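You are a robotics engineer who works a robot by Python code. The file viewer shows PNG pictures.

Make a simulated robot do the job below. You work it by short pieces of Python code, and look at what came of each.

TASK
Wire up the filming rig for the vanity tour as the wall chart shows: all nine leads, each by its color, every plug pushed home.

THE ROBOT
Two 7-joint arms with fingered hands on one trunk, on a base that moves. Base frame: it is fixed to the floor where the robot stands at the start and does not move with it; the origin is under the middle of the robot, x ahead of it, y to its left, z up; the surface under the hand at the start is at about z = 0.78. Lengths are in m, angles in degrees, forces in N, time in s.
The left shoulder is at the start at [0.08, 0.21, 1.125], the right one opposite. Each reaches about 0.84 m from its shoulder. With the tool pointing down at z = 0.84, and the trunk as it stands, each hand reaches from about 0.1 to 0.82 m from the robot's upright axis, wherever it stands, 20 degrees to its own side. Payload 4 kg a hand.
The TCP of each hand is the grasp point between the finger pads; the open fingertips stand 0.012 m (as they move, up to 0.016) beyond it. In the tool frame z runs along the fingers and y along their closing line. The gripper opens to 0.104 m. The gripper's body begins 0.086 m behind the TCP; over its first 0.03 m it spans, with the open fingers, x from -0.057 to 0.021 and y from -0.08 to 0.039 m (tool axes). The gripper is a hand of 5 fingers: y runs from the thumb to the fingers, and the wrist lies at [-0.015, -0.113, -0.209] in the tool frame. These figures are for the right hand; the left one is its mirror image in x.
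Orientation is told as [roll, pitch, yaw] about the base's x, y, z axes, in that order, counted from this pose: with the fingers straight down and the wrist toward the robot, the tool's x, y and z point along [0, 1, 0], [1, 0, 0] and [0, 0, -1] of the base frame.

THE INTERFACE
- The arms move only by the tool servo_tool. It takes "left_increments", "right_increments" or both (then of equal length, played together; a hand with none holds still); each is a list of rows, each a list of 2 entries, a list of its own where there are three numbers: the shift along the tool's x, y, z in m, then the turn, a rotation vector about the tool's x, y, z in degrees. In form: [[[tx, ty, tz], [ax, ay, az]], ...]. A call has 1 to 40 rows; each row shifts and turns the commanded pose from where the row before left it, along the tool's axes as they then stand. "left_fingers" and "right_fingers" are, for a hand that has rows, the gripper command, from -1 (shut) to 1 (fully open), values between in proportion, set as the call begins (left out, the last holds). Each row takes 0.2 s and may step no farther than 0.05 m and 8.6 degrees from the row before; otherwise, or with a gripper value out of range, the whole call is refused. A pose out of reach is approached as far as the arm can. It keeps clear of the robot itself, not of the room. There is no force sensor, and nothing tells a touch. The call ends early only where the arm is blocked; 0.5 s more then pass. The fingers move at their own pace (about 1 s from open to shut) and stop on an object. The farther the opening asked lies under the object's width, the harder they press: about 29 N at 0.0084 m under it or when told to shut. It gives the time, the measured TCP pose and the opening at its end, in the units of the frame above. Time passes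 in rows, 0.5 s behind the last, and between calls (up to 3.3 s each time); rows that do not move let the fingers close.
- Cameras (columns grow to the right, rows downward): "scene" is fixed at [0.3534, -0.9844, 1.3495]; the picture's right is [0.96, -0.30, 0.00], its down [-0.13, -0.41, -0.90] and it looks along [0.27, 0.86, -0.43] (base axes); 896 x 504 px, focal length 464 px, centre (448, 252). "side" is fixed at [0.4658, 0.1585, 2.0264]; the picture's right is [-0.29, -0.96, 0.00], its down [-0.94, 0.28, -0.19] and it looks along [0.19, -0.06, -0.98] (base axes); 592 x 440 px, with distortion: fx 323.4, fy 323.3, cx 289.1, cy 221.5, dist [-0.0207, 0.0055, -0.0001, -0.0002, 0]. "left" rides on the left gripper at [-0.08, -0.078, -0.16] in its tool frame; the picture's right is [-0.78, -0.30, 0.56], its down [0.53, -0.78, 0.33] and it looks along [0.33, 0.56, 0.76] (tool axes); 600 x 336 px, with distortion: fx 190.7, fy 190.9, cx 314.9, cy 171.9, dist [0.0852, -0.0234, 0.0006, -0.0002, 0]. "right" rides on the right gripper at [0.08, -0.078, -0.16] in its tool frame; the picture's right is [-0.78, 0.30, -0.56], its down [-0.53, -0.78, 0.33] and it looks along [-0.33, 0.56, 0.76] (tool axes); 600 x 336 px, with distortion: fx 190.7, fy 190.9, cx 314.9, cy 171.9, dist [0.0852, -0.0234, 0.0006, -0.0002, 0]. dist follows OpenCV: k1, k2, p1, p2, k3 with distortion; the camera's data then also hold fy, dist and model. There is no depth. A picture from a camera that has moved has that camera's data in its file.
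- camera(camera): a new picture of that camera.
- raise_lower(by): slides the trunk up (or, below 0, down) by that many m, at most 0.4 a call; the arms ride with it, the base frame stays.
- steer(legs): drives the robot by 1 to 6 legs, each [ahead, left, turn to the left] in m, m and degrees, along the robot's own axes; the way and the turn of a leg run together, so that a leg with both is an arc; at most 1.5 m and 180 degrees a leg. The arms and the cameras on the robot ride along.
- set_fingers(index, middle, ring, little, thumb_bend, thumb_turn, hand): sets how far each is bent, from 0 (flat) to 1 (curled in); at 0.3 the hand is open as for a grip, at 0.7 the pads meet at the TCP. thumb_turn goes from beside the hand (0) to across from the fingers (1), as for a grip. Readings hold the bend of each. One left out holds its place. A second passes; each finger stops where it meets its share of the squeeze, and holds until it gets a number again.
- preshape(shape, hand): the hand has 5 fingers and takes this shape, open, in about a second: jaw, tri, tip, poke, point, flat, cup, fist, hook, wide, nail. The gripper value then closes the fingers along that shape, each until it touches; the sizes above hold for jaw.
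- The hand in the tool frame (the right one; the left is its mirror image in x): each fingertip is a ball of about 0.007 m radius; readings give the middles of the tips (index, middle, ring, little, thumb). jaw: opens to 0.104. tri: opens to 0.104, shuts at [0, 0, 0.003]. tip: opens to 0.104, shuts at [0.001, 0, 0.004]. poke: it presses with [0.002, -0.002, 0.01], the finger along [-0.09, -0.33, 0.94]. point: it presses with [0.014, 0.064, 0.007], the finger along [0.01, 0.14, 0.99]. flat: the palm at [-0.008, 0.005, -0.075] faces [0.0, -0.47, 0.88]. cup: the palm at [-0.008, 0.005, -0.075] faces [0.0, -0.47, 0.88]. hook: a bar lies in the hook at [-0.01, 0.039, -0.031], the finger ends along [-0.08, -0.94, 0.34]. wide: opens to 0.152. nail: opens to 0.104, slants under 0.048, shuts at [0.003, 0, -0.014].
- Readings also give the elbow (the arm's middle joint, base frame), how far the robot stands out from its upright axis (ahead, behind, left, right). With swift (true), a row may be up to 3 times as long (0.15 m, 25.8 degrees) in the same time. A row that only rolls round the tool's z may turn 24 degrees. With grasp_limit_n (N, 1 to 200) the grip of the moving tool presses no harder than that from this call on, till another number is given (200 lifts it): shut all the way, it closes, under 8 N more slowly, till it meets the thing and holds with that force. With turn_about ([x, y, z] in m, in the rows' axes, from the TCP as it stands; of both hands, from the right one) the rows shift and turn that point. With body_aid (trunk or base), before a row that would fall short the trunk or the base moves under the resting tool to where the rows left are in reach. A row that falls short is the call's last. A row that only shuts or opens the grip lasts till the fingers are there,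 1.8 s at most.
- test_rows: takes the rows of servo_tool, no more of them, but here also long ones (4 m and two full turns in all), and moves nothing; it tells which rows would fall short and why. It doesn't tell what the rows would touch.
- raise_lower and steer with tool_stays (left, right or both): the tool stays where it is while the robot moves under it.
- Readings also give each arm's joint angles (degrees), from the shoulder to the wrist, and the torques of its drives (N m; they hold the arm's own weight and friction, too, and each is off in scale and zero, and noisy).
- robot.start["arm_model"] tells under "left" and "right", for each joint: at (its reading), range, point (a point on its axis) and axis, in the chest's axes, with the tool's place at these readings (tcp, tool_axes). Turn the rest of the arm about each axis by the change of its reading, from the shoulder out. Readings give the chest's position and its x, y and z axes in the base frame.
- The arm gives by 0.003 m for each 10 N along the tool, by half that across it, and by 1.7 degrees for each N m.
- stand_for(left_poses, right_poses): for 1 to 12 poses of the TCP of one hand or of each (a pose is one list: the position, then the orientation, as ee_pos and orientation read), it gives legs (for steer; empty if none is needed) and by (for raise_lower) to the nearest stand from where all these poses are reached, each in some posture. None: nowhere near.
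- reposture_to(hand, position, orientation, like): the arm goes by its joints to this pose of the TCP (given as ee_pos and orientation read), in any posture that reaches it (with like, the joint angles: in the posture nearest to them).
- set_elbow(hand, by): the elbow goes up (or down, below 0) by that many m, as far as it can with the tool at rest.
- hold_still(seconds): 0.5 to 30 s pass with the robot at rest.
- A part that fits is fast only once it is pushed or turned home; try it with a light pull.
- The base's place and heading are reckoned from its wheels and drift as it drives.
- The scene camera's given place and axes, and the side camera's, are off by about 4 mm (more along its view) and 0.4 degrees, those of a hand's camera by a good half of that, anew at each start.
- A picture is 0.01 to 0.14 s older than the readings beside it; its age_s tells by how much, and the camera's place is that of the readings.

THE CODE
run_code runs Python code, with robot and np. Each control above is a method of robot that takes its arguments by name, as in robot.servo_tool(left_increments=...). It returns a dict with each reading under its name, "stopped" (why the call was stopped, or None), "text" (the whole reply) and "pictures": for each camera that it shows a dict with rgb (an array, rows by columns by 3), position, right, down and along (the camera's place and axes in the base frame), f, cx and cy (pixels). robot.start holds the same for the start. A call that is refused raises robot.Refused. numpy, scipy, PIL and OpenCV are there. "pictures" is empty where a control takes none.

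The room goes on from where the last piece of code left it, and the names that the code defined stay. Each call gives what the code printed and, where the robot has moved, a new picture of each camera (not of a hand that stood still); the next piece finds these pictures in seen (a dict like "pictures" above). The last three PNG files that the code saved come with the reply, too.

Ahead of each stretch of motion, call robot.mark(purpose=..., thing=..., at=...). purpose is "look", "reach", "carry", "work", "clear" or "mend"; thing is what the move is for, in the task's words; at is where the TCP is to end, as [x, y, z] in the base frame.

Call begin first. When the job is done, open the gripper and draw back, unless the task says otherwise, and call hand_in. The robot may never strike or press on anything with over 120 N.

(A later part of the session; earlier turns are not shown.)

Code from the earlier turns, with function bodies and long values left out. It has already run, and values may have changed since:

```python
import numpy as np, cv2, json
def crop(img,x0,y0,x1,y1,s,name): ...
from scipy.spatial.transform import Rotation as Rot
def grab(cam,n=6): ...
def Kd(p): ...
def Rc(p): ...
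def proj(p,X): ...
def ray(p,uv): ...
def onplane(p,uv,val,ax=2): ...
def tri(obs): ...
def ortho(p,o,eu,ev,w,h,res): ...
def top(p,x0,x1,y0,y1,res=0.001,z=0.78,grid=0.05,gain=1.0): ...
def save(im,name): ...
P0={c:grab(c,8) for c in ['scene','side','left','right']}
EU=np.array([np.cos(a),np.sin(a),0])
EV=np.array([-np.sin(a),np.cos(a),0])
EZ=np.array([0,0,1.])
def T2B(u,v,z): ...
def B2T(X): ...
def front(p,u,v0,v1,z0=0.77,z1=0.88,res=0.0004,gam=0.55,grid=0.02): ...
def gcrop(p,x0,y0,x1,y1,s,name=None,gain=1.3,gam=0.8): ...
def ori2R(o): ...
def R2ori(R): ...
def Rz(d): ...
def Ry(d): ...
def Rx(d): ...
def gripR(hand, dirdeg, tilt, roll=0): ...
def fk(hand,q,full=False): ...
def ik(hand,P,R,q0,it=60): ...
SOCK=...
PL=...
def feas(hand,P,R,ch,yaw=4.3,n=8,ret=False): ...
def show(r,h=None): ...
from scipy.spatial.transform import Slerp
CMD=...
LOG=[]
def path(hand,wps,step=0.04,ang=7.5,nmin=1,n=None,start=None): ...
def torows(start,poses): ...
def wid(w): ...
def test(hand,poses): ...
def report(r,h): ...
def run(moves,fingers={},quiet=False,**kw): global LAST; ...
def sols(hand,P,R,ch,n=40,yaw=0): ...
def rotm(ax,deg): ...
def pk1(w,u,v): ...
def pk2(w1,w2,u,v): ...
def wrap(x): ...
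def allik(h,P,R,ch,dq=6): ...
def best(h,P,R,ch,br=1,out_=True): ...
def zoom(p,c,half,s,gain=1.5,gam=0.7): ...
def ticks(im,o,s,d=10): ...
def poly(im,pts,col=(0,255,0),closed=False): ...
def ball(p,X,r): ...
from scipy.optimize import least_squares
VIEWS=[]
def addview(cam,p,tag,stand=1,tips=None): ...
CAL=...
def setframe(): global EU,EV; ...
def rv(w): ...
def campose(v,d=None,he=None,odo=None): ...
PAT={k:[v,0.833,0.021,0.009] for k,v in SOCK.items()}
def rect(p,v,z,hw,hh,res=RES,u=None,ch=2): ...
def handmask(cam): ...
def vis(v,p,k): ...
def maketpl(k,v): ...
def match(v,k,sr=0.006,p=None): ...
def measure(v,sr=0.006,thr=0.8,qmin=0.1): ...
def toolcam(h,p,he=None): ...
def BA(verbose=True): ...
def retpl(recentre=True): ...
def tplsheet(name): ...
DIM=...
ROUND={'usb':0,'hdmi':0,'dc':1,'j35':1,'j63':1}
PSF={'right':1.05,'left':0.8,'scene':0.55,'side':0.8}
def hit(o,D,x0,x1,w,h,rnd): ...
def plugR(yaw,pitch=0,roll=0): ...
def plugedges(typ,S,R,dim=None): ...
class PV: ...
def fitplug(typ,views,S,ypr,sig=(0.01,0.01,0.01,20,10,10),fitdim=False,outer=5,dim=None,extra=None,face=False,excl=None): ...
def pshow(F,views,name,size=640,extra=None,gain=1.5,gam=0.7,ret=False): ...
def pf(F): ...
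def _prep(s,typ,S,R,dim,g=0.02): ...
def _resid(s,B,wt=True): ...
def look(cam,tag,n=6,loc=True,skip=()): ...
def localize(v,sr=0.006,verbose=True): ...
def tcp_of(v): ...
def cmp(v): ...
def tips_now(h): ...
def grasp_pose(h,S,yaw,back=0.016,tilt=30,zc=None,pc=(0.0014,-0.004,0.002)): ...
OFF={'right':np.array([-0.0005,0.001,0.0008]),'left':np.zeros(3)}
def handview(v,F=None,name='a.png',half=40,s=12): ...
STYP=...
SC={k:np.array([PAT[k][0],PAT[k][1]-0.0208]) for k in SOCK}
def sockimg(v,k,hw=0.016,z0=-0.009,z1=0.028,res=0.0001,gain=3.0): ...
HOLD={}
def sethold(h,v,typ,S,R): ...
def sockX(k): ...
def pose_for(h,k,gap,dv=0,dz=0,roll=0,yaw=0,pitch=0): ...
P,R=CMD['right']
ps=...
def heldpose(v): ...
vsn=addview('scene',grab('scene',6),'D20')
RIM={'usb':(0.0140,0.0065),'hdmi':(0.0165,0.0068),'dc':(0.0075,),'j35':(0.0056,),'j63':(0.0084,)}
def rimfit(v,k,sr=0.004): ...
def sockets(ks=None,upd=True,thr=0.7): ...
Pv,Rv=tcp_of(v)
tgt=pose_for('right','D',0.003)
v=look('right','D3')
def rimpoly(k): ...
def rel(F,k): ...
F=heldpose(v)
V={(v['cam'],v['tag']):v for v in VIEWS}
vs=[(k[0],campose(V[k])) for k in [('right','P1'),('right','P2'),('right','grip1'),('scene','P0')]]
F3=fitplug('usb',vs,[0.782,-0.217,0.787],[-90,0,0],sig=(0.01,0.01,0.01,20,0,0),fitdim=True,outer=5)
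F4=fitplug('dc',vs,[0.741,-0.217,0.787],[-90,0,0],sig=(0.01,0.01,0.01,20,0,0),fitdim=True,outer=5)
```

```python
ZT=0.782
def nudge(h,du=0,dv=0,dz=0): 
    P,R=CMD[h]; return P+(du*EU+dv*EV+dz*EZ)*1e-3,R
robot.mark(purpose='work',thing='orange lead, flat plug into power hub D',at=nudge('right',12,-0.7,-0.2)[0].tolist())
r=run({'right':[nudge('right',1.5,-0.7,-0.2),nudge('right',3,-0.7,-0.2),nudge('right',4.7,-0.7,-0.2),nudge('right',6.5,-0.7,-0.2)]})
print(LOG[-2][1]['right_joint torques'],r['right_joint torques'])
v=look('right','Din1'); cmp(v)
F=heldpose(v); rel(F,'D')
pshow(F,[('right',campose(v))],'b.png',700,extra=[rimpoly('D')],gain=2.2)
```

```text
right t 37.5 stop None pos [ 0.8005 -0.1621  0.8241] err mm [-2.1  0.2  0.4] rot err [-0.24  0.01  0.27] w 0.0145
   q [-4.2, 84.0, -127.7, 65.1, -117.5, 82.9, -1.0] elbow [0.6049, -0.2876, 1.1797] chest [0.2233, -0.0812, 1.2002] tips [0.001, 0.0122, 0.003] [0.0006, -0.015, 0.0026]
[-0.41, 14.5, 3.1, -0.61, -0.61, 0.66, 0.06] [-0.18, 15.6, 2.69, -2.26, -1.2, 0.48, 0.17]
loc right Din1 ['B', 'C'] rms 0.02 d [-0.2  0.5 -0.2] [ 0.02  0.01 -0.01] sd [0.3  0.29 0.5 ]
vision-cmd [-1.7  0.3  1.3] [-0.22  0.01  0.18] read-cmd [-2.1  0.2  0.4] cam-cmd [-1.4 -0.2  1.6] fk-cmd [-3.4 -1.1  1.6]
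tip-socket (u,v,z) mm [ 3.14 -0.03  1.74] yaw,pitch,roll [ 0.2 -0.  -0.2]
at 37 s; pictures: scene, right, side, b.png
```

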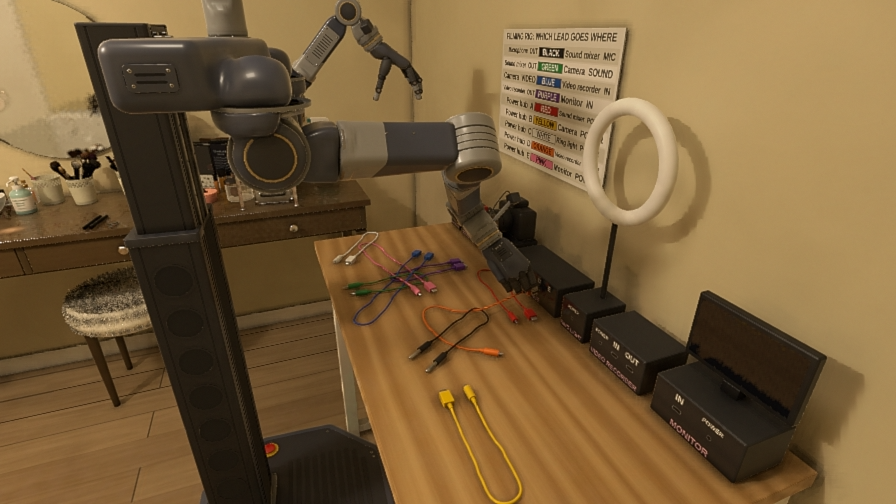

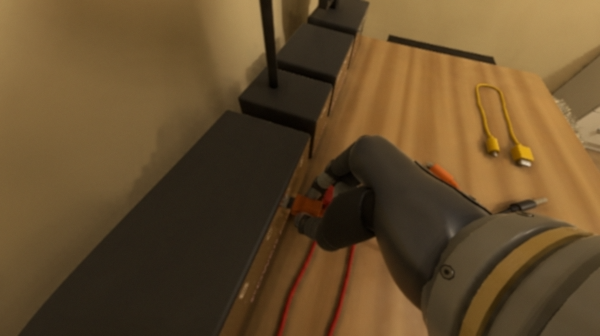

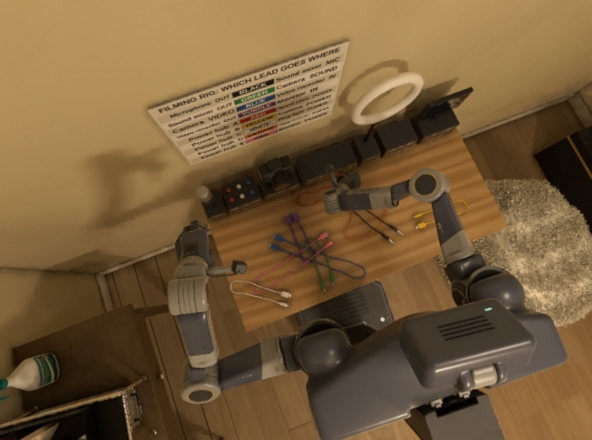

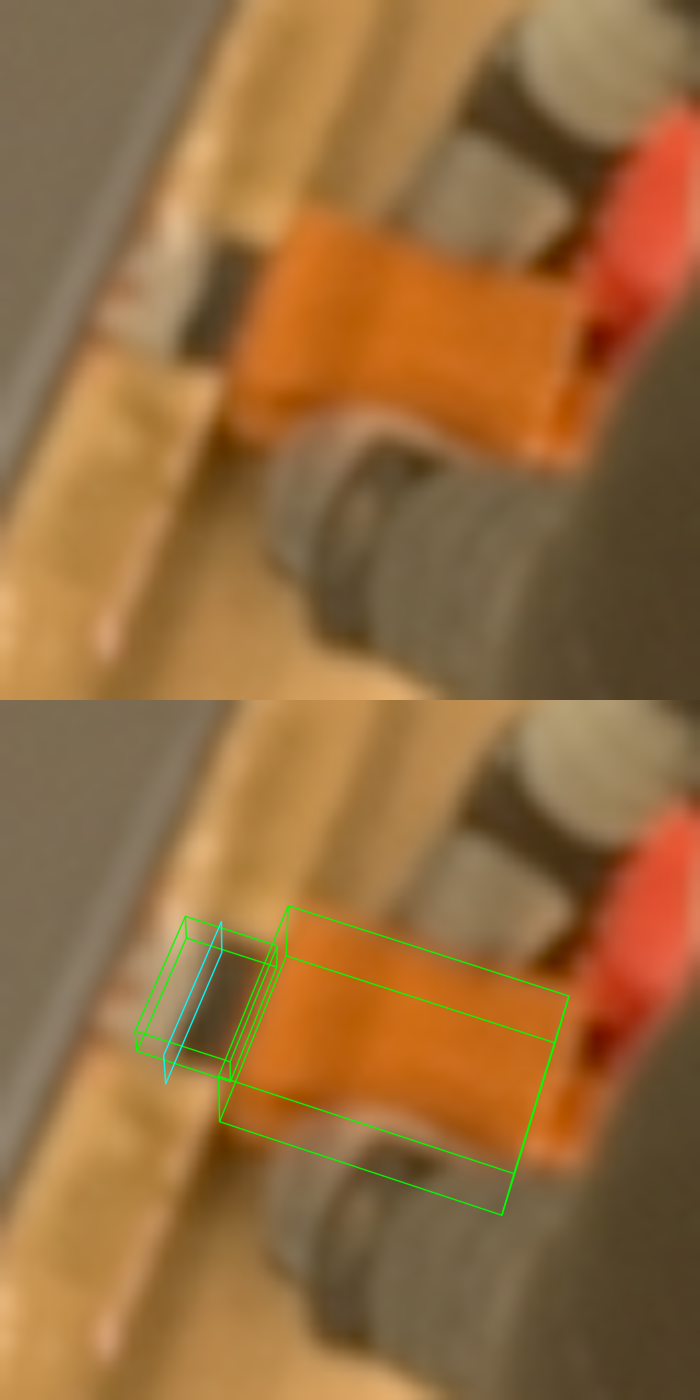

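```python
def force(h,r1,r0,full=False):
    P,R,pts,axs=fk(h,r1[h+'_joint angles'],True); X=P+R@np.array([0.008*(1 if h=='right' else -1),0,0.01]); J=np.cross(axs,X-pts)
    dt=np.array(r1[h+'_joint torques'])-np.array(r0[h+'_joint torques']); w=1/np.array([0.4,0.6,0.3,0.3,0.12,0.1,0.06])
    F=np.linalg.lstsq(J*w[:,None],dt*w,rcond=None)[0]
    print('hand pushes (u,v,z) N',np.round(B2T(F),1),'resid',np.round(dt-J@F,2)); return B2T(F)
force('right',LOG[-1][1],LOG[-2][1]); force('right',LOG[-2][1],LOG[-3][1]); force('right',LOG[2-1][1],LOG[0][1])
sc=grab('scene',6); gcrop(sc,495,265,575,325,14,'a.png',gain=2.2,gam=0.7)
```

```text
hand pushes (u,v,z) N [ 4.1 -0.7 -1. ] resid [-0.52  0.06 -0.13 -0.37  0.07  0.01  0.01]
hand pushes (u,v,z) N [ 1.3 -0.3 -2. ] resid [ 0.31  0.19 -0.06  0.32 -0.07 -0.01 -0.04]
hand pushes (u,v,z) N [ 0.8 -1.  -6.2] resid [-0.81  0.26 -0.41 -0.04 -0.01  0.02 -0.03]
at 37 s; pictures: a.png
```

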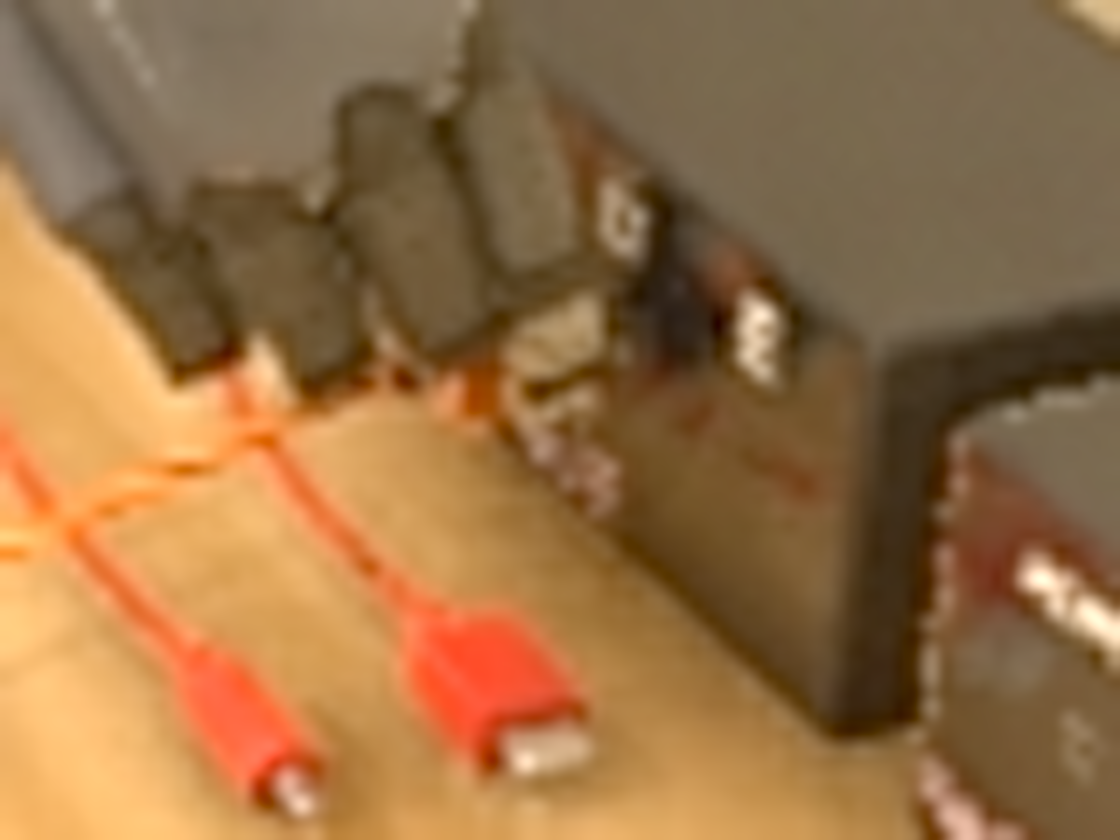

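```python
r0=LOG[-2][1]
r=run({'right':[nudge('right',d,0,0.3) for d in (2.2,4.4,6.6,8.5)]})
force('right',r,r0)
v=look('right','Din2'); cmp(v)
F=heldpose(v); rel(F,'D')
pshow(F,[('right',campose(v))],'b.png',700,extra=[rimpoly('D')],gain=2.2)
```

```text
right t 38.8 stop None pos [ 0.8072 -0.1614  0.8238] err mm [-3.9  0.3 -0.2] rot err [-0.26  0.21  0.27] w 0.0126
   q [-4.6, 83.7, -127.6, 63.1, -117.1, 82.3, -2.6] elbow [0.603, -0.2828, 1.1822] chest [0.2223, -0.081, 1.2002] tips [0.001, 0.0122, 0.003] [0.0001, -0.0154, 0.003]
hand pushes (u,v,z) N [ 9.3 -0.1 -1.4] resid [ 0.19  0.74 -0.07  0.06  0.08 -0.04  0.02]
loc right Din2 ['B', 'C'] rms 0.09 d [-0.4 -0.2  1.9] [-0.01  0.   -0.01] sd [0.3  0.29 0.53]
vision-cmd [-4.3  0.1  2.7] [-0.29  0.22  0.28] read-cmd [-3.9  0.3 -0.2] cam-cmd [-3.9  0.3  0.8] fk-cmd [-6.  -1.4  0.9]
tip-socket (u,v,z) mm [9.   0.02 3.31] yaw,pitch,roll [ 0.3 -0.2 -0.3]
at 39 s; pictures: scene, right, side, b.png
```

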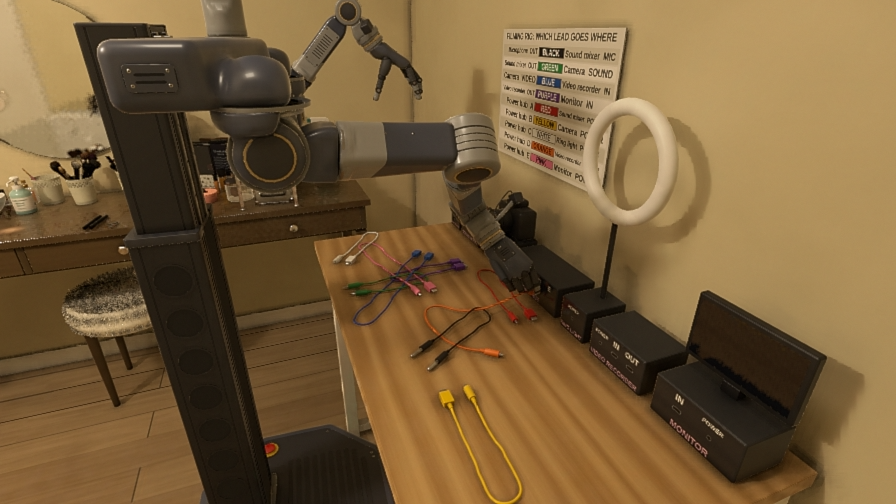

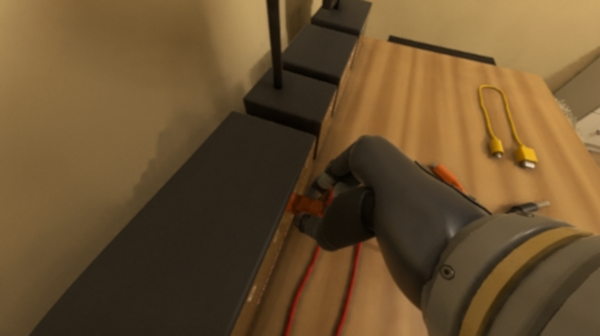

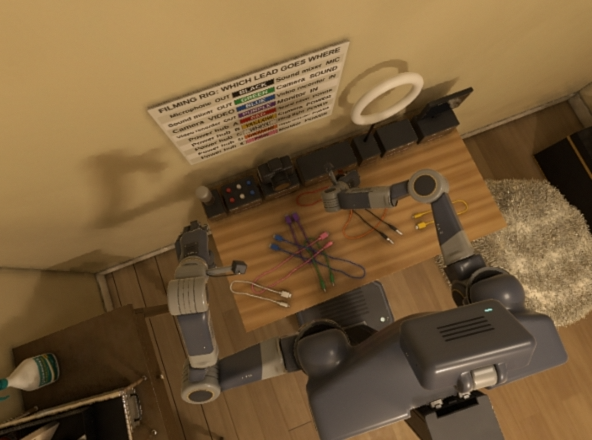

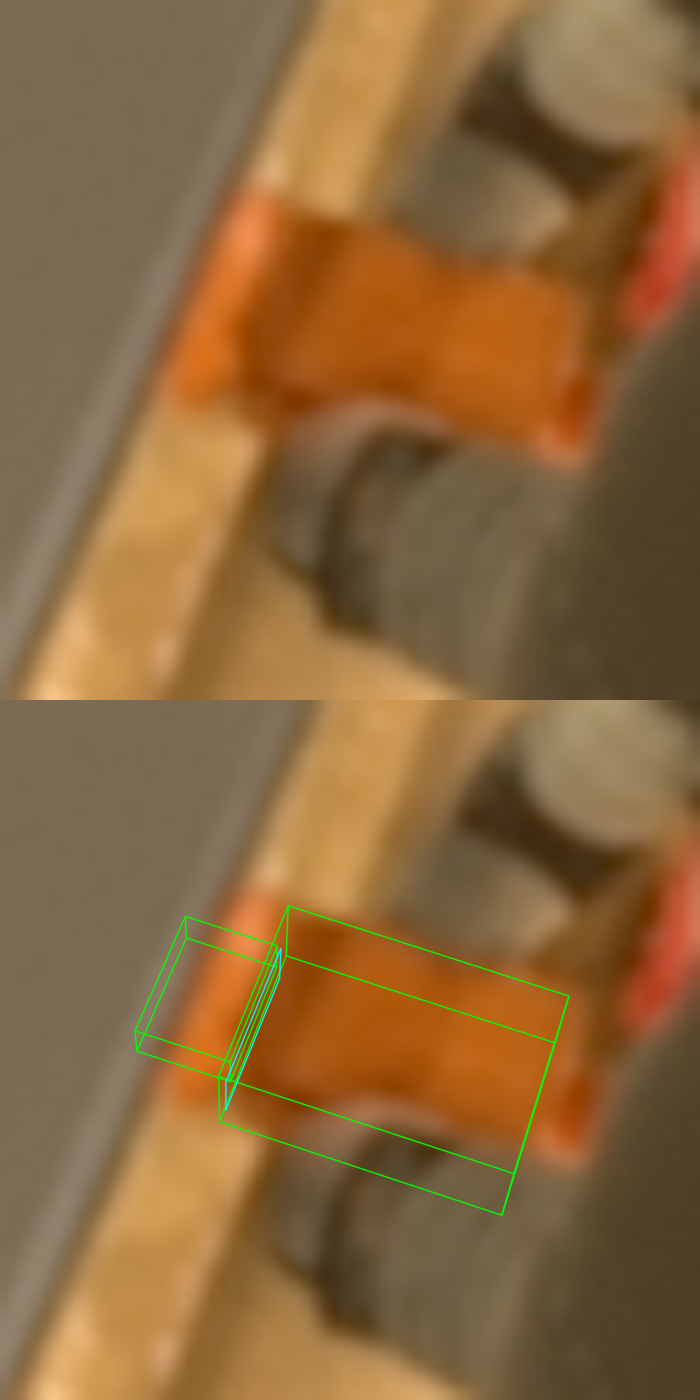

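```python
r=run({'right':[nudge('right',d) for d in (1.3,2.5)]})
force('right',r,r0)
v=look('right','Din3'); cmp(v); F=heldpose(v); rel(F,'D')
A=pshow(F,[('right',campose(v))],None,600,extra=[rimpoly('D')],gain=2.2,ret=True)
r=run({'right':[nudge('right',d) for d in (-3,-6,-8)]})
force('right',r,r0)
v=look('right','Dpull'); cmp(v); F=heldpose(v); rel(F,'D')
B=pshow(F,[('right',campose(v))],None,600,extra=[rimpoly('D')],gain=2.2,ret=True)
save(np.hstack([A,B]),'b.png')
```

```text
right t 39.3 stop None pos [ 0.8077 -0.1611  0.8239] err mm [-5.9  0.4 -0.1] rot err [-0.26  0.21  0.27] w 0.0129
   q [-4.7, 83.7, -127.6, 62.8, -117.1, 82.2, -2.8] elbow [0.5988, -0.2862, 1.1786] chest [0.2227, -0.0803, 1.2002] tips [0.001, 0.0122, 0.003] [0.0001, -0.0154, 0.003]
hand pushes (u,v,z) N [10.1  0.3 -2.3] resid [-0.35  0.12  0.01 -0.41  0.06  0.02 -0.05]
loc right Din3 ['B', 'C'] rms 0.08 d [-0.3 -0.1  1.7] [-0.01 -0.   -0.  ] sd [0.3  0.29 0.53]
vision-cmd [-6.2  0.2  2.6] [-0.33  0.19  0.24] read-cmd [-5.9  0.4 -0.1] cam-cmd [-5.9  0.4  0.8] fk-cmd [-6.5 -0.4  1.5]
tip-socket (u,v,z) mm [9.61 0.25 3.22] yaw,pitch,roll [ 0.2 -0.2 -0.3]
right t 40.1 stop None pos [ 0.8072 -0.162   0.8247] err mm [1.6 0.1 0.7] rot err [-0.33 -0.2   0.37] w 0.0128
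   q [-4.4, 83.9, -127.7, 64.0, -117.5, 82.4, -1.7] elbow [0.6015, -0.2849, 1.1779] chest [0.2244, -0.0796, 1.2003] tips [0.001, 0.0122, 0.003] [0.0022, -0.0157, 0.0031]
hand pushes (u,v,z) N [ 2.4 -1.6 -2. ] resid [-0.12  0.02 -0.15  0.07  0.01 -0.01  0.05]
loc right Dpull ['B', 'C'] rms 0.10 d [-0.  -0.8  2.2] [-0.03 -0.01 -0.02] sd [0.3  0.29 0.53]
vision-cmd [0.6 0.5 2.1] [-0.22 -0.08  0.25] read-cmd [1.6 0.1 0.7] cam-cmd [ 0.6  1.4 -0.1] fk-cmd [-0.4  0.7  1.3]
tip-socket (u,v,z) mm [8.46 0.08 2.91] yaw,pitch,roll [ 0.3  0.1 -0.2]
at 40 s; pictures: scene, side, b.png
```

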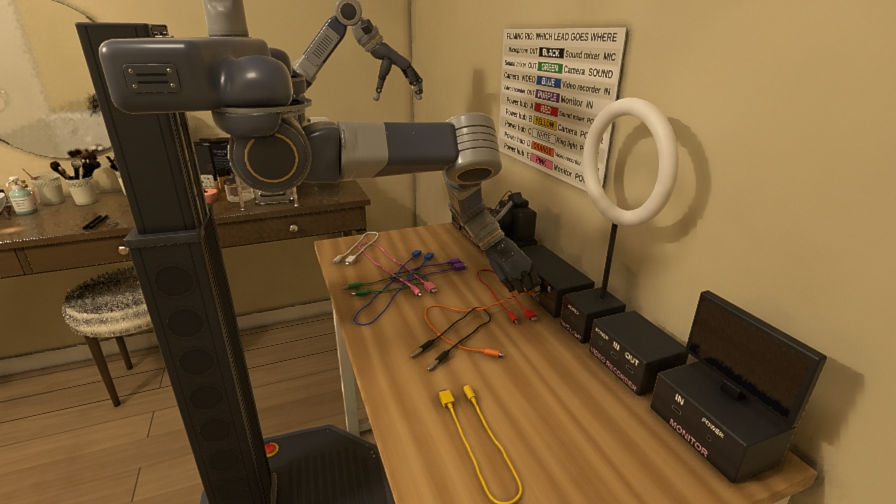

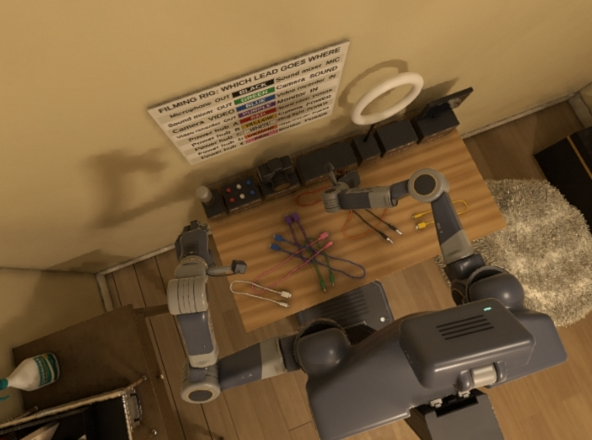

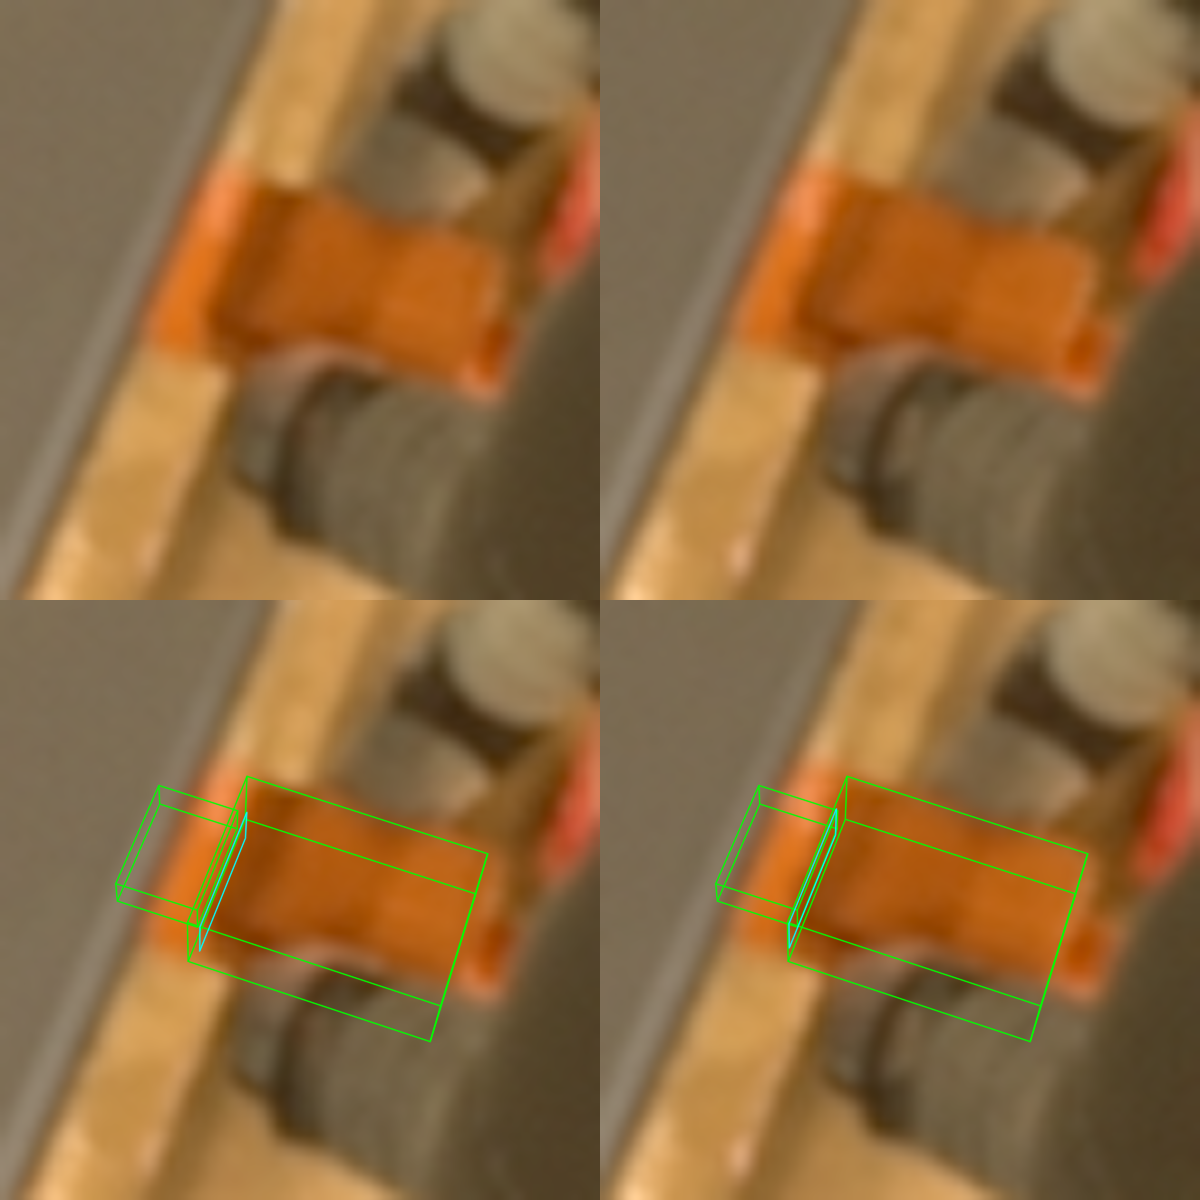

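```python
r=run({'right':[nudge('right',d) for d in (-1.5,-3)]})
force('right',r,r0)
v=look('right','Dpull2'); cmp(v); F=heldpose(v); rel(F,'D')
A=pshow(F,[('right',campose(v))],None,600,extra=[rimpoly('D')],gain=2.2,ret=True)
save(np.hstack([B,A]),'b.png')
```

```text
right t 40.8 stop None pos [ 0.8049 -0.1621  0.8246] err mm [2.3 0.2 0.6] rot err [-0.32 -0.3   0.37] w 0.0127
   q [-4.2, 84.1, -127.8, 64.8, -117.7, 82.6, -1.1] elbow [0.6042, -0.286, 1.1812] chest [0.2249, -0.0802, 1.2007] tips [0.001, 0.0122, 0.003] [0.0034, -0.0148, 0.0028]
hand pushes (u,v,z) N [-4.2 -2.8  1.2] resid [ 0.13  0.62 -0.12  0.12  0.07 -0.04  0.05]
loc right Dpull2 ['B', 'C'] rms 0.02 d [-0.4  0.2  0.1] [ 0.01  0.01 -0.01] sd [0.3  0.29 0.51]
vision-cmd [2.4 1.  1.8] [-0.26 -0.22  0.31] read-cmd [2.3 0.2 0.6] cam-cmd [2.9 0.7 1.7] fk-cmd [ 0.9 -0.3  2.3]
tip-socket (u,v,z) mm [7.33 0.37 2.65] yaw,pitch,roll [ 0.3  0.2 -0.3]
at 41 s; pictures: scene, side, b.png
```

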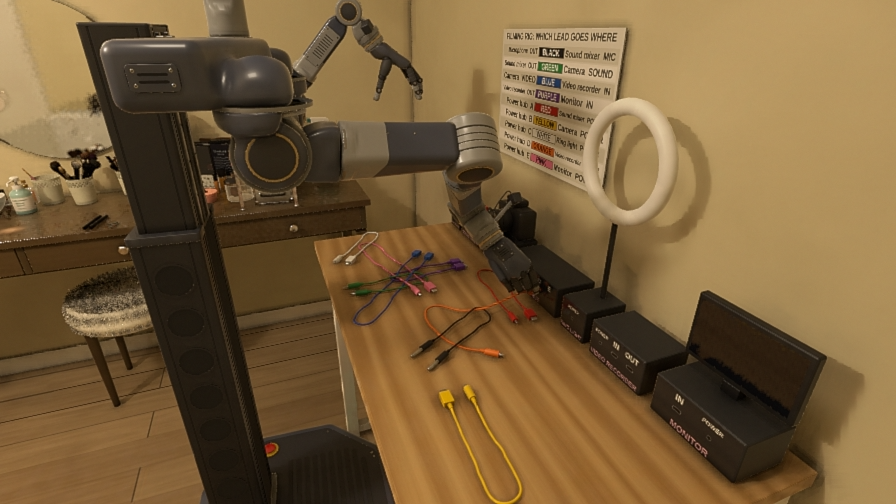

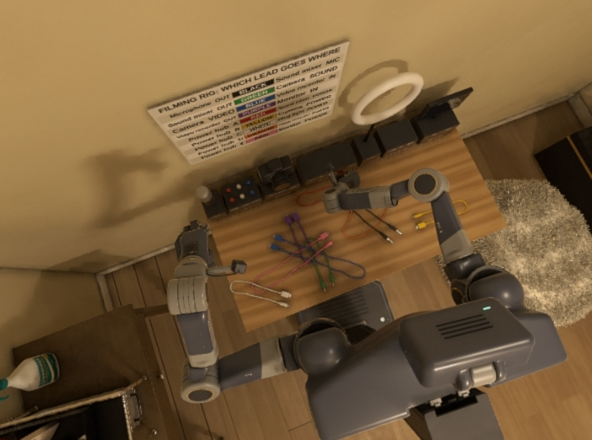

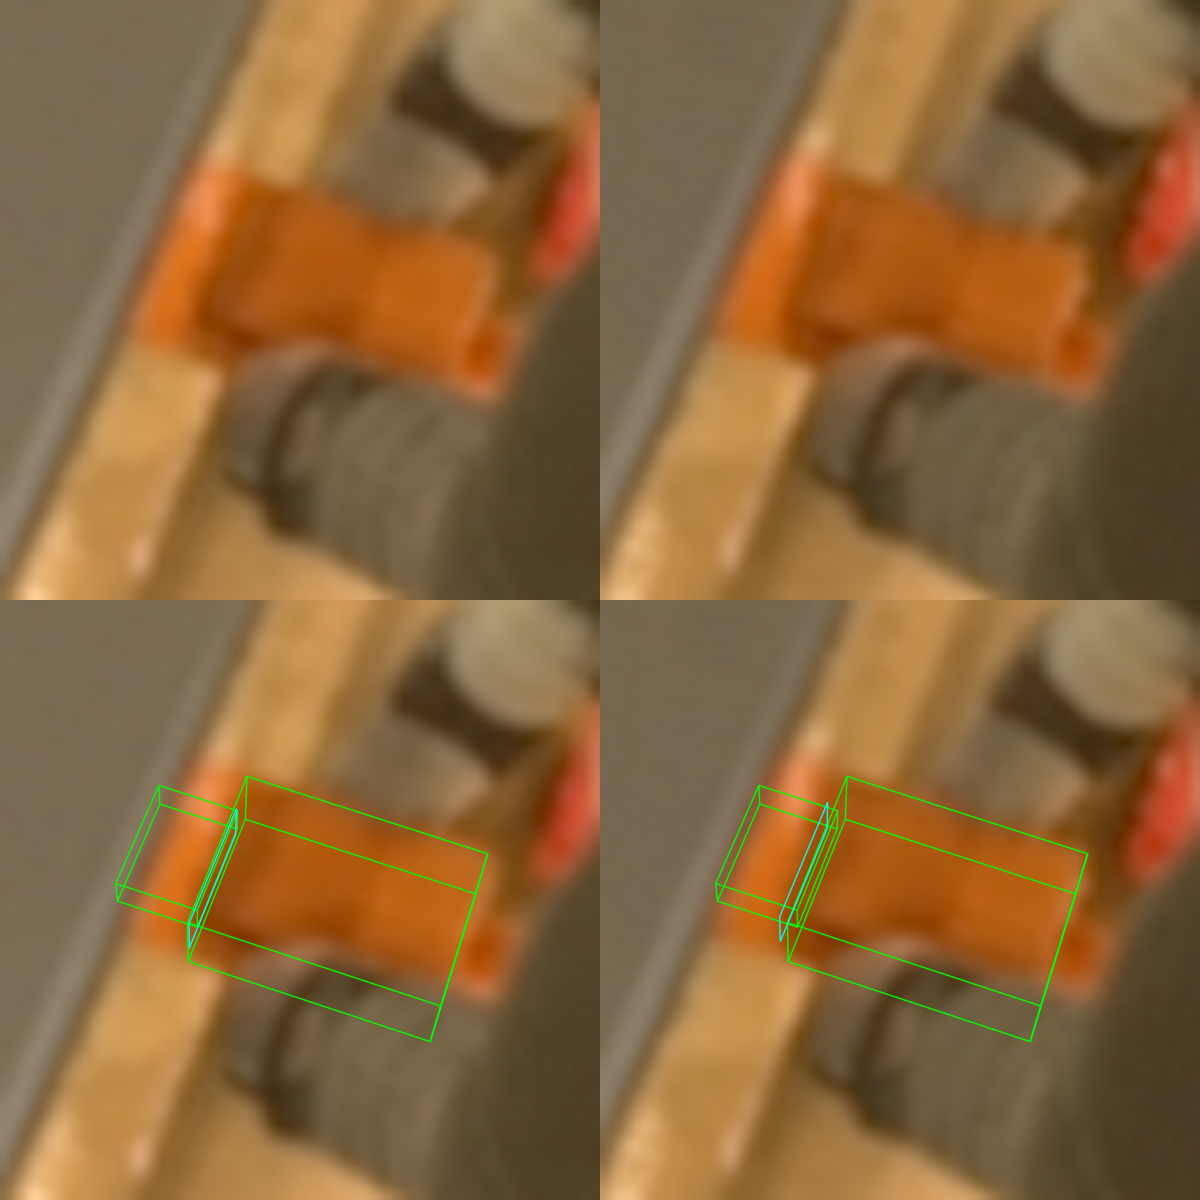

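```python
VIEWS[:]=[x for x in VIEWS if not x['tag'].startswith(('Din','Dpull','D3'))]
def fixed(cam,n=5):
    v=dict(cam=cam,raw=grab(cam,n),stand=1,d=np.zeros(6),obs={},tag='now'); return campose(v)
# calibrate the side camera against the calibrated start views on the table plane
V={(v['cam'],v['tag']):v for v in VIEWS}
pts=[];obs=[]
sd=dict(cam='side',raw=P0['side'],stand=1,d=np.zeros(6))
def topg(p,c,hw,z=0.787,res=0.0005):
    q=dict(p); n=int(hw/res); im=ortho(q,[c[0]+hw,c[1]+hw,z],[0,-1,0],[-1,0,0],2*n+1,2*n+1,res).astype(np.float32); return im/(im.sum(2,keepdims=True)+30)
for k,src in [('redU','right'),('orU','right'),('piU','right'),('gr1','right'),('pu1','left'),('bl1','left'),('whU','left'),('bk1','right'),('yeU','right')]:
    c=np.array(PL[k][:2])-[0.005,0]; ref=campose(V[src,'P1' if k in('yeU','pu1','bl1','redU','orU') else 'P0']); t=cv2.GaussianBlur(topg(ref,c,0.035),(0,0),4); im=topg(campose(sd),c,0.05)
    t=t-t.mean((0,1)); s=cv2.matchTemplate(im,t,cv2.TM_CCOEFF_NORMED); i,j=np.unravel_index(s.argmax(),s.shape); d=-(np.array([i,j])-(s.shape[0]-1)/2)*0.0005
    print(k,d*1e3,round(float(s.max()),2)); pts.append([*c,0.787]); obs.append(proj(campose(sd),[*(c+d),0.787])[0])
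s=least_squares(lambda he: np.r_[(proj(campose(sd,he=he),pts)-obs).ravel()/0.3,he/np.r_[0.004,0.004,0.008,[np.radians(0.4)]*3]],np.zeros(6)+1e-6,x_scale=1e-3,loss='soft_l1'); CAL['he']['side']=s.x; print(s.x,np.round(s.fun*0.3,1))
def overview(x0=0.34,x1=0.9,y0=-0.75,y1=0.42,res=0.0009,name='a.png'):
    global SCN,SID
    SCN=fixed('scene'); SID=fixed('side')
    save(np.vstack([top(p,x0,x1,y0,y1,res,z=0.787,gain=1.35) for p in (SID,SCN)]),name)
overview(0.45,0.9,-0.5,0.0,0.0007)
F=fitplug('dc',[('scene',SCN)],[0.665,-0.30,0.7875],[-35,0,0],sig=(0.02,0.02,0,30,0,0),outer=6); pf(F); pshow(F,[('scene',SCN),('side',SID)],'b.png',400)
```

```text
redU [ 9.5 -0. ] 0.96
orU [8.  1.5] 0.92
piU [ 8.5 -0. ] 0.91
gr1 [8.5 1. ] 0.94
pu1 [7.  0.5] 0.98
bl1 [7.5 1. ] 0.99
whU [ 6.5 -0. ] 0.96
bk1 [10. -0.] 0.91
yeU [7.  0.5] 0.69
[ 0.0005  0.0008 -0.0004 -0.005   0.0019  0.0016] [-0.1  0.3  0.2 -0.2 -0.1  0.2  0.2  0.2 -0.1 -0.2  0.1 -0.  -0.1 -0.2  0.   0.4 -0.1 -0.4  0.   0.1 -0.  -0.2  0.1  0.1]
dc S [ 0.6651 -0.3     0.7875] ypr [-35.9   0.    0. ] dim [28.  11.5 11.5  9.5  5.5  5.5] sd [0.69 0.65 0.  ] [2.4 0.  0. ] [np.float64(8.9)]
at 41 s; pictures: a.png, b.png
```

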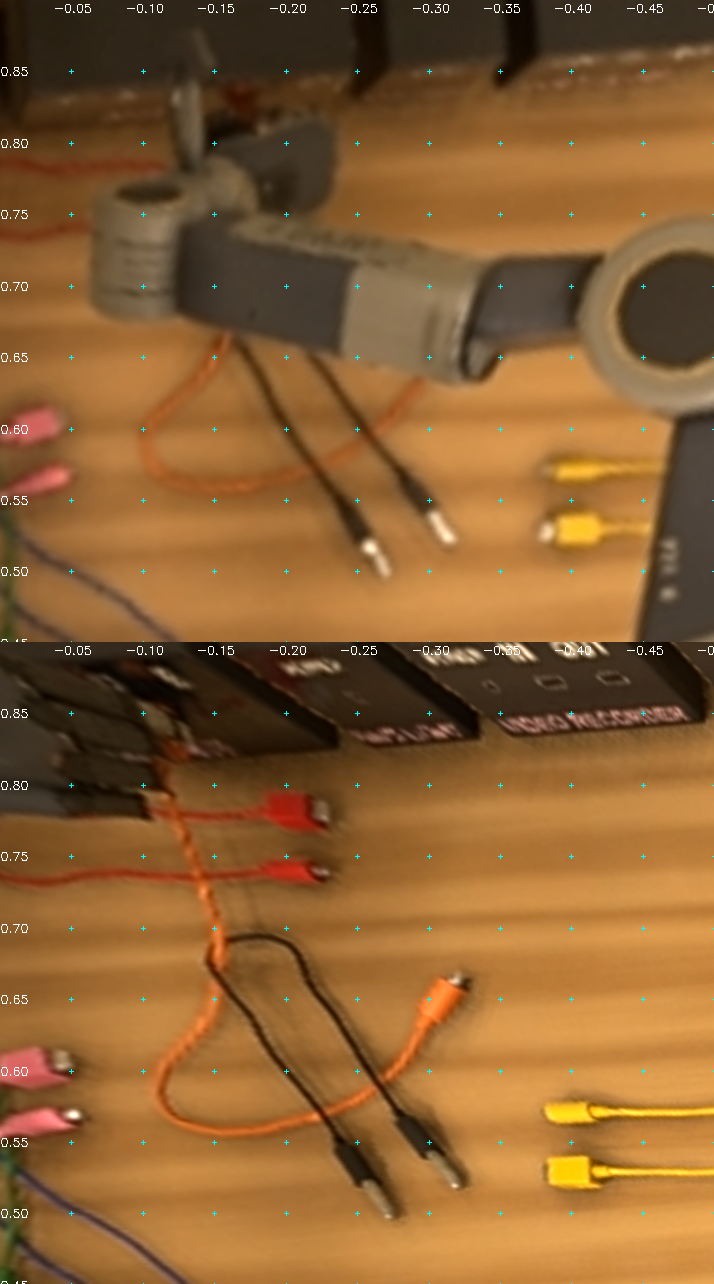

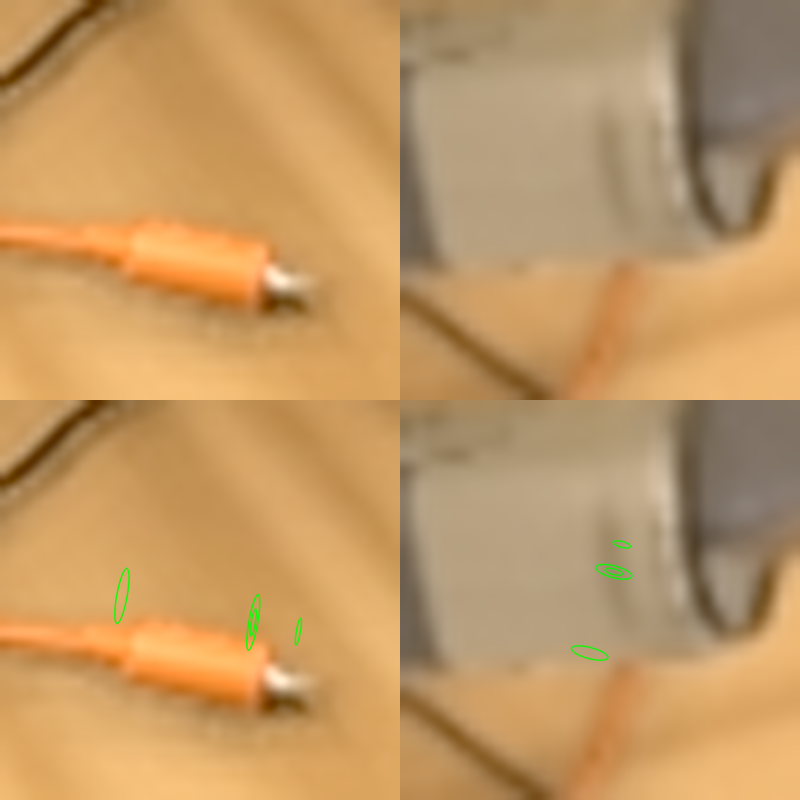

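```python
def silpts(typ,S,R,C,dim,parts=(0,1)):
    """silhouette sample points in plug frame with tangents"""
    L,W,H,l,w,h=dim; o=R.T@(C-S); P=[];T=[];K=[]
    def seg(a_,b_,k,ds=0.0012,m=0.0015):
        a_=np.array(a_,float);b_=np.array(b_,float); ln=np.linalg.norm(b_-a_); t=(b_-a_)/ln; m=min(m,ln*0.3)
        for s in np.linspace(m,ln-m,max(2,int((ln-2*m)/ds)+1)): P.append(a_+t*s);T.append(t);K.append(k)
    for k,(x0,x1,a_,b_) in enumerate(((-L,0,W,H),(0,l,w,h))):
        if k not in parts: continue
        if ROUND[typ]:
            r=a_/2; d=np.hypot(o[1],o[2]); ph=np.arctan2(o[2],o[1]); al=np.arccos(min(r/d,1))
            for s in (1,-1): q=r*np.array([np.cos(ph+s*al),np.sin(ph+s*al)]); seg([x0,*q],[x1,*q],k)
            for x,sg in ((x0,-1),(x1,1)):
                if k==1 and sg<0: continue
                capvis=(o[0]-x)*sg>0
                for t in np.linspace(-0.9,0.9,7 if k==0 else 3):
                    an=ph+t+(np.pi if capvis else 0); P.append(np.array([x,r*np.cos(an),r*np.sin(an)])); T.append(np.array([0,-np.sin(an),np.cos(an)])); K.append(k)
        else:
            bv=0.0004 if k==0 else 0.0002; lo=np.array([x0,-a_/2,-b_/2]);hi=np.array([x1,a_/2,b_/2])
            for ax in range(3):
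                i,j=[q for q in range(3) if q!=ax]
                for si in(0,1):
                    for sj in (0,1):
                        vi=o[i]>hi[i] if si else o[i]<lo[i]; vj=o[j]>hi[j] if sj else o[j]<lo[j]
                        if vi==vj or (k==1 and ax!=0 and si==0): continue
                        A=lo.copy(); A[i]=hi[i]-bv if si else lo[i]+bv; A[j]=hi[j]-bv if sj else lo[j]+bv; B=A.copy(); B[ax]=hi[ax]; seg(A,B,k)
    P=np.array(P);T=np.array(T);K=np.array(K); D=P-o; dist=np.linalg.norm(D,axis=1); D/=dist[:,None]
    tb=hit(o,D,-L,0,W+0.001,H+0.001,ROUND[typ])[0]; tr=hit(o,D,-L-0.014,-L,0.009,0.009,1)[0]; tm=hit(o,D,0,l,w+0.001,h+0.001,ROUND[typ])[0]
    ok=np.where(K==1,~np.isfinite(tb),~np.isfinite(tr)&~(tm<dist-0.001))
    return P[ok],T[ok],K[ok]
def efit(typ,views,S,ypr,sig=(0.01,0.01,0,20,0,0),srs=(3.5,2.5,1.5,1.2,1.2),fitdim=None,dim=None,parts=(0,1),axes=None,excl=None,wm=0.7,prior=None):
    A=np.eye(3) if axes is None else np.array(axes); S0=np.array(S,float); x0=np.r_[0,0,0,ypr,dim if dim is not None else DIM[typ]].astype(float); x=x0.copy()
    sg=np.r_[sig,fitdim if fitdim is not None else np.zeros(6)]; act=np.nonzero(sg>0)[0]; st=np.r_[[1e-4]*3,[0.2]*3,[1e-4]*6]
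    def un(x):
        d=x[6:].copy()
        if ROUND[typ]: d[2]=d[1]; d[5]=d[4]
        return S0+x[:3]@A,plugR(*x[3:6]),d
    for sr in srs:
        S,R,d=un(x); data=[]
        for c,p in views:
            P,T,K=silpts(typ,S,R,p['position'],d,parts); X=S+P@R.T; uv=proj(p,X); tg=proj(p,X+1e-4*T@R.T)-uv; ln=np.linalg.norm(tg,axis=1); tg/=ln[:,None]; n=np.c_[-tg[:,1],tg[:,0]]
            cen=proj(p,S+np.c_[np.where(K==0,-d[0]/2,d[3]/2),np.zeros((len(K),2))]@R.T); n*=np.sign(((uv-cen)*n).sum(1))[:,None]
            ss=np.arange(-sr-0.5,sr+0.51,0.125); I=np.ascontiguousarray(p['f32'])
            pr=sum(cv2.remap(I,*[(uv[:,None,k]+ss[None]*n[:,None,k]+e*tg[:,None,k]).astype(np.float32) for k in (0,1)],cv2.INTER_CUBIC) for e in(-0.6,0,0.6))/3
            G=pr[:,8:]-pr[:,:-8]; Gl=G.mean(2,keepdims=True); g=np.sqrt((Gl[...,0]**2)*3+((G-Gl)**2).sum(2)*(np.where(K==0,4,1)[:,None])); sc_=ss[4:-4]
            j=(g*np.exp(-0.5*(sc_/(sr*1.3))**2)).argmax(1); gm=g[np.arange(len(j)),j]; ok=(j>0)&(j<len(sc_)-1)
            tgt=uv+n*sc_[j][:,None]; w=np.minimum(gm/30,1)*ok*np.where(K==1,wm,1)*np.sqrt(np.minimum(ln*12,1))
            if excl and c in excl: w=w*~excl[c](tgt,X)
            sc3=np.where(K[:,None]==0,d[[0,1,2]],d[[3,4,5]]); data.append((p,P/sc3,K,tgt,n,w))
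        def f(x):
            S,R,d=un(x); return np.concatenate([((proj(p,S+(Pn*np.where(K[:,None]==0,d[[0,1,2]],d[[3,4,5]]))@R.T)-tgt)*n).sum(1) for p,Pn,K,tgt,n,w in data])
        W=np.concatenate([q[5] for q in data])
        for it in range(4):
            r=f(x); J=np.array([(f(x+np.eye(12)[k]*st[k])-r) for k in act]).T; w=W/np.sqrt(1+(r/(0.3*sr))**2)/0.6
            Jf=np.vstack([J*w[:,None],np.diag(st[act]/sg[act])]); rf=np.r_[r*w,(x-x0)[act]/sg[act]]
            x[act]-=np.linalg.solve(Jf.T@Jf,Jf.T@rf)*st[act]
    sd=np.zeros(12); sd[act]=np.sqrt(np.diag(np.linalg.inv(Jf.T@Jf)))*st[act]; S,R,d=un(x)
    return dict(S=S,R=R,ypr=x[3:6].copy(),dim=d,sd=sd,typ=typ,sc=round(float(np.sqrt((W*np.minimum(r*r,1)).sum()/W.sum())),2),pts=[(q[3],q[5]) for q in data])
vs=[(k[0],campose(V[k])) for k in [('right','P1'),('right','P2'),('right','grip1'),('right','hov1'),('scene','P0')]]
F3=efit('usb',vs,[0.782,-0.217,0.787],[-90,0,0],sig=(0.01,0.01,0.01,20,0,0),fitdim=[0.003]*6); pf(F3)
F4=efit('dc',vs,[0.741,-0.217,0.787],[-90,0,0],sig=(0.01,0.01,0.01,20,0,0),fitdim=[0.003,0.003,0,0.003,0.003,0]); pf(F4)
vs=[(k[0],campose(V[k])) for k in [('right','P1'),('right','P2'),('right','down1'),('right','hov1'),('scene','P0')]]
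F1=efit('usb',vs,[0.6597,-0.246,0.787],[-14,0,0],sig=(0.01,0.01,0.01,20,0,0),fitdim=[0.003]*6); pf(F1); pshow(F1,vs,'a.png',340)
F=efit('dc',[('scene',SCN)],[0.660,-0.318,0.7875],[-35,0,0]); pf(F); pshow(F,[('scene',SCN)],'b.png',400)
```

```text
usb S [ 0.7837 -0.2184  0.7846] ypr [-89.8   0.    0. ] dim [28.  19.1 11.6  9.1 10.8  2.7] sd [0.31 0.14 0.45] [0.4 0.  0. ] 0.23
dc S [ 0.7418 -0.2183  0.7839] ypr [-90.2   0.    0. ] dim [27.6 13.1 13.1  8.6  5.6  5.6] sd [0.4  0.27 0.86] [0.4 0.  0. ] 0.18
usb S [ 0.66   -0.2466  0.7861] ypr [-15.4   0.    0. ] dim [28.6 19.3 11.4  8.9 11.9  3.8] sd [0.11 0.13 0.23] [0.4 0.  0. ] 0.24
dc S [ 0.6602 -0.3162  0.7875] ypr [-36.7   0.    0. ] dim [28.  11.5 11.5  9.5  5.5  5.5] sd [0.96 0.87 0.  ] [2.7 0.  0. ] 0.34
at 41 s; pictures: a.png, b.png
```

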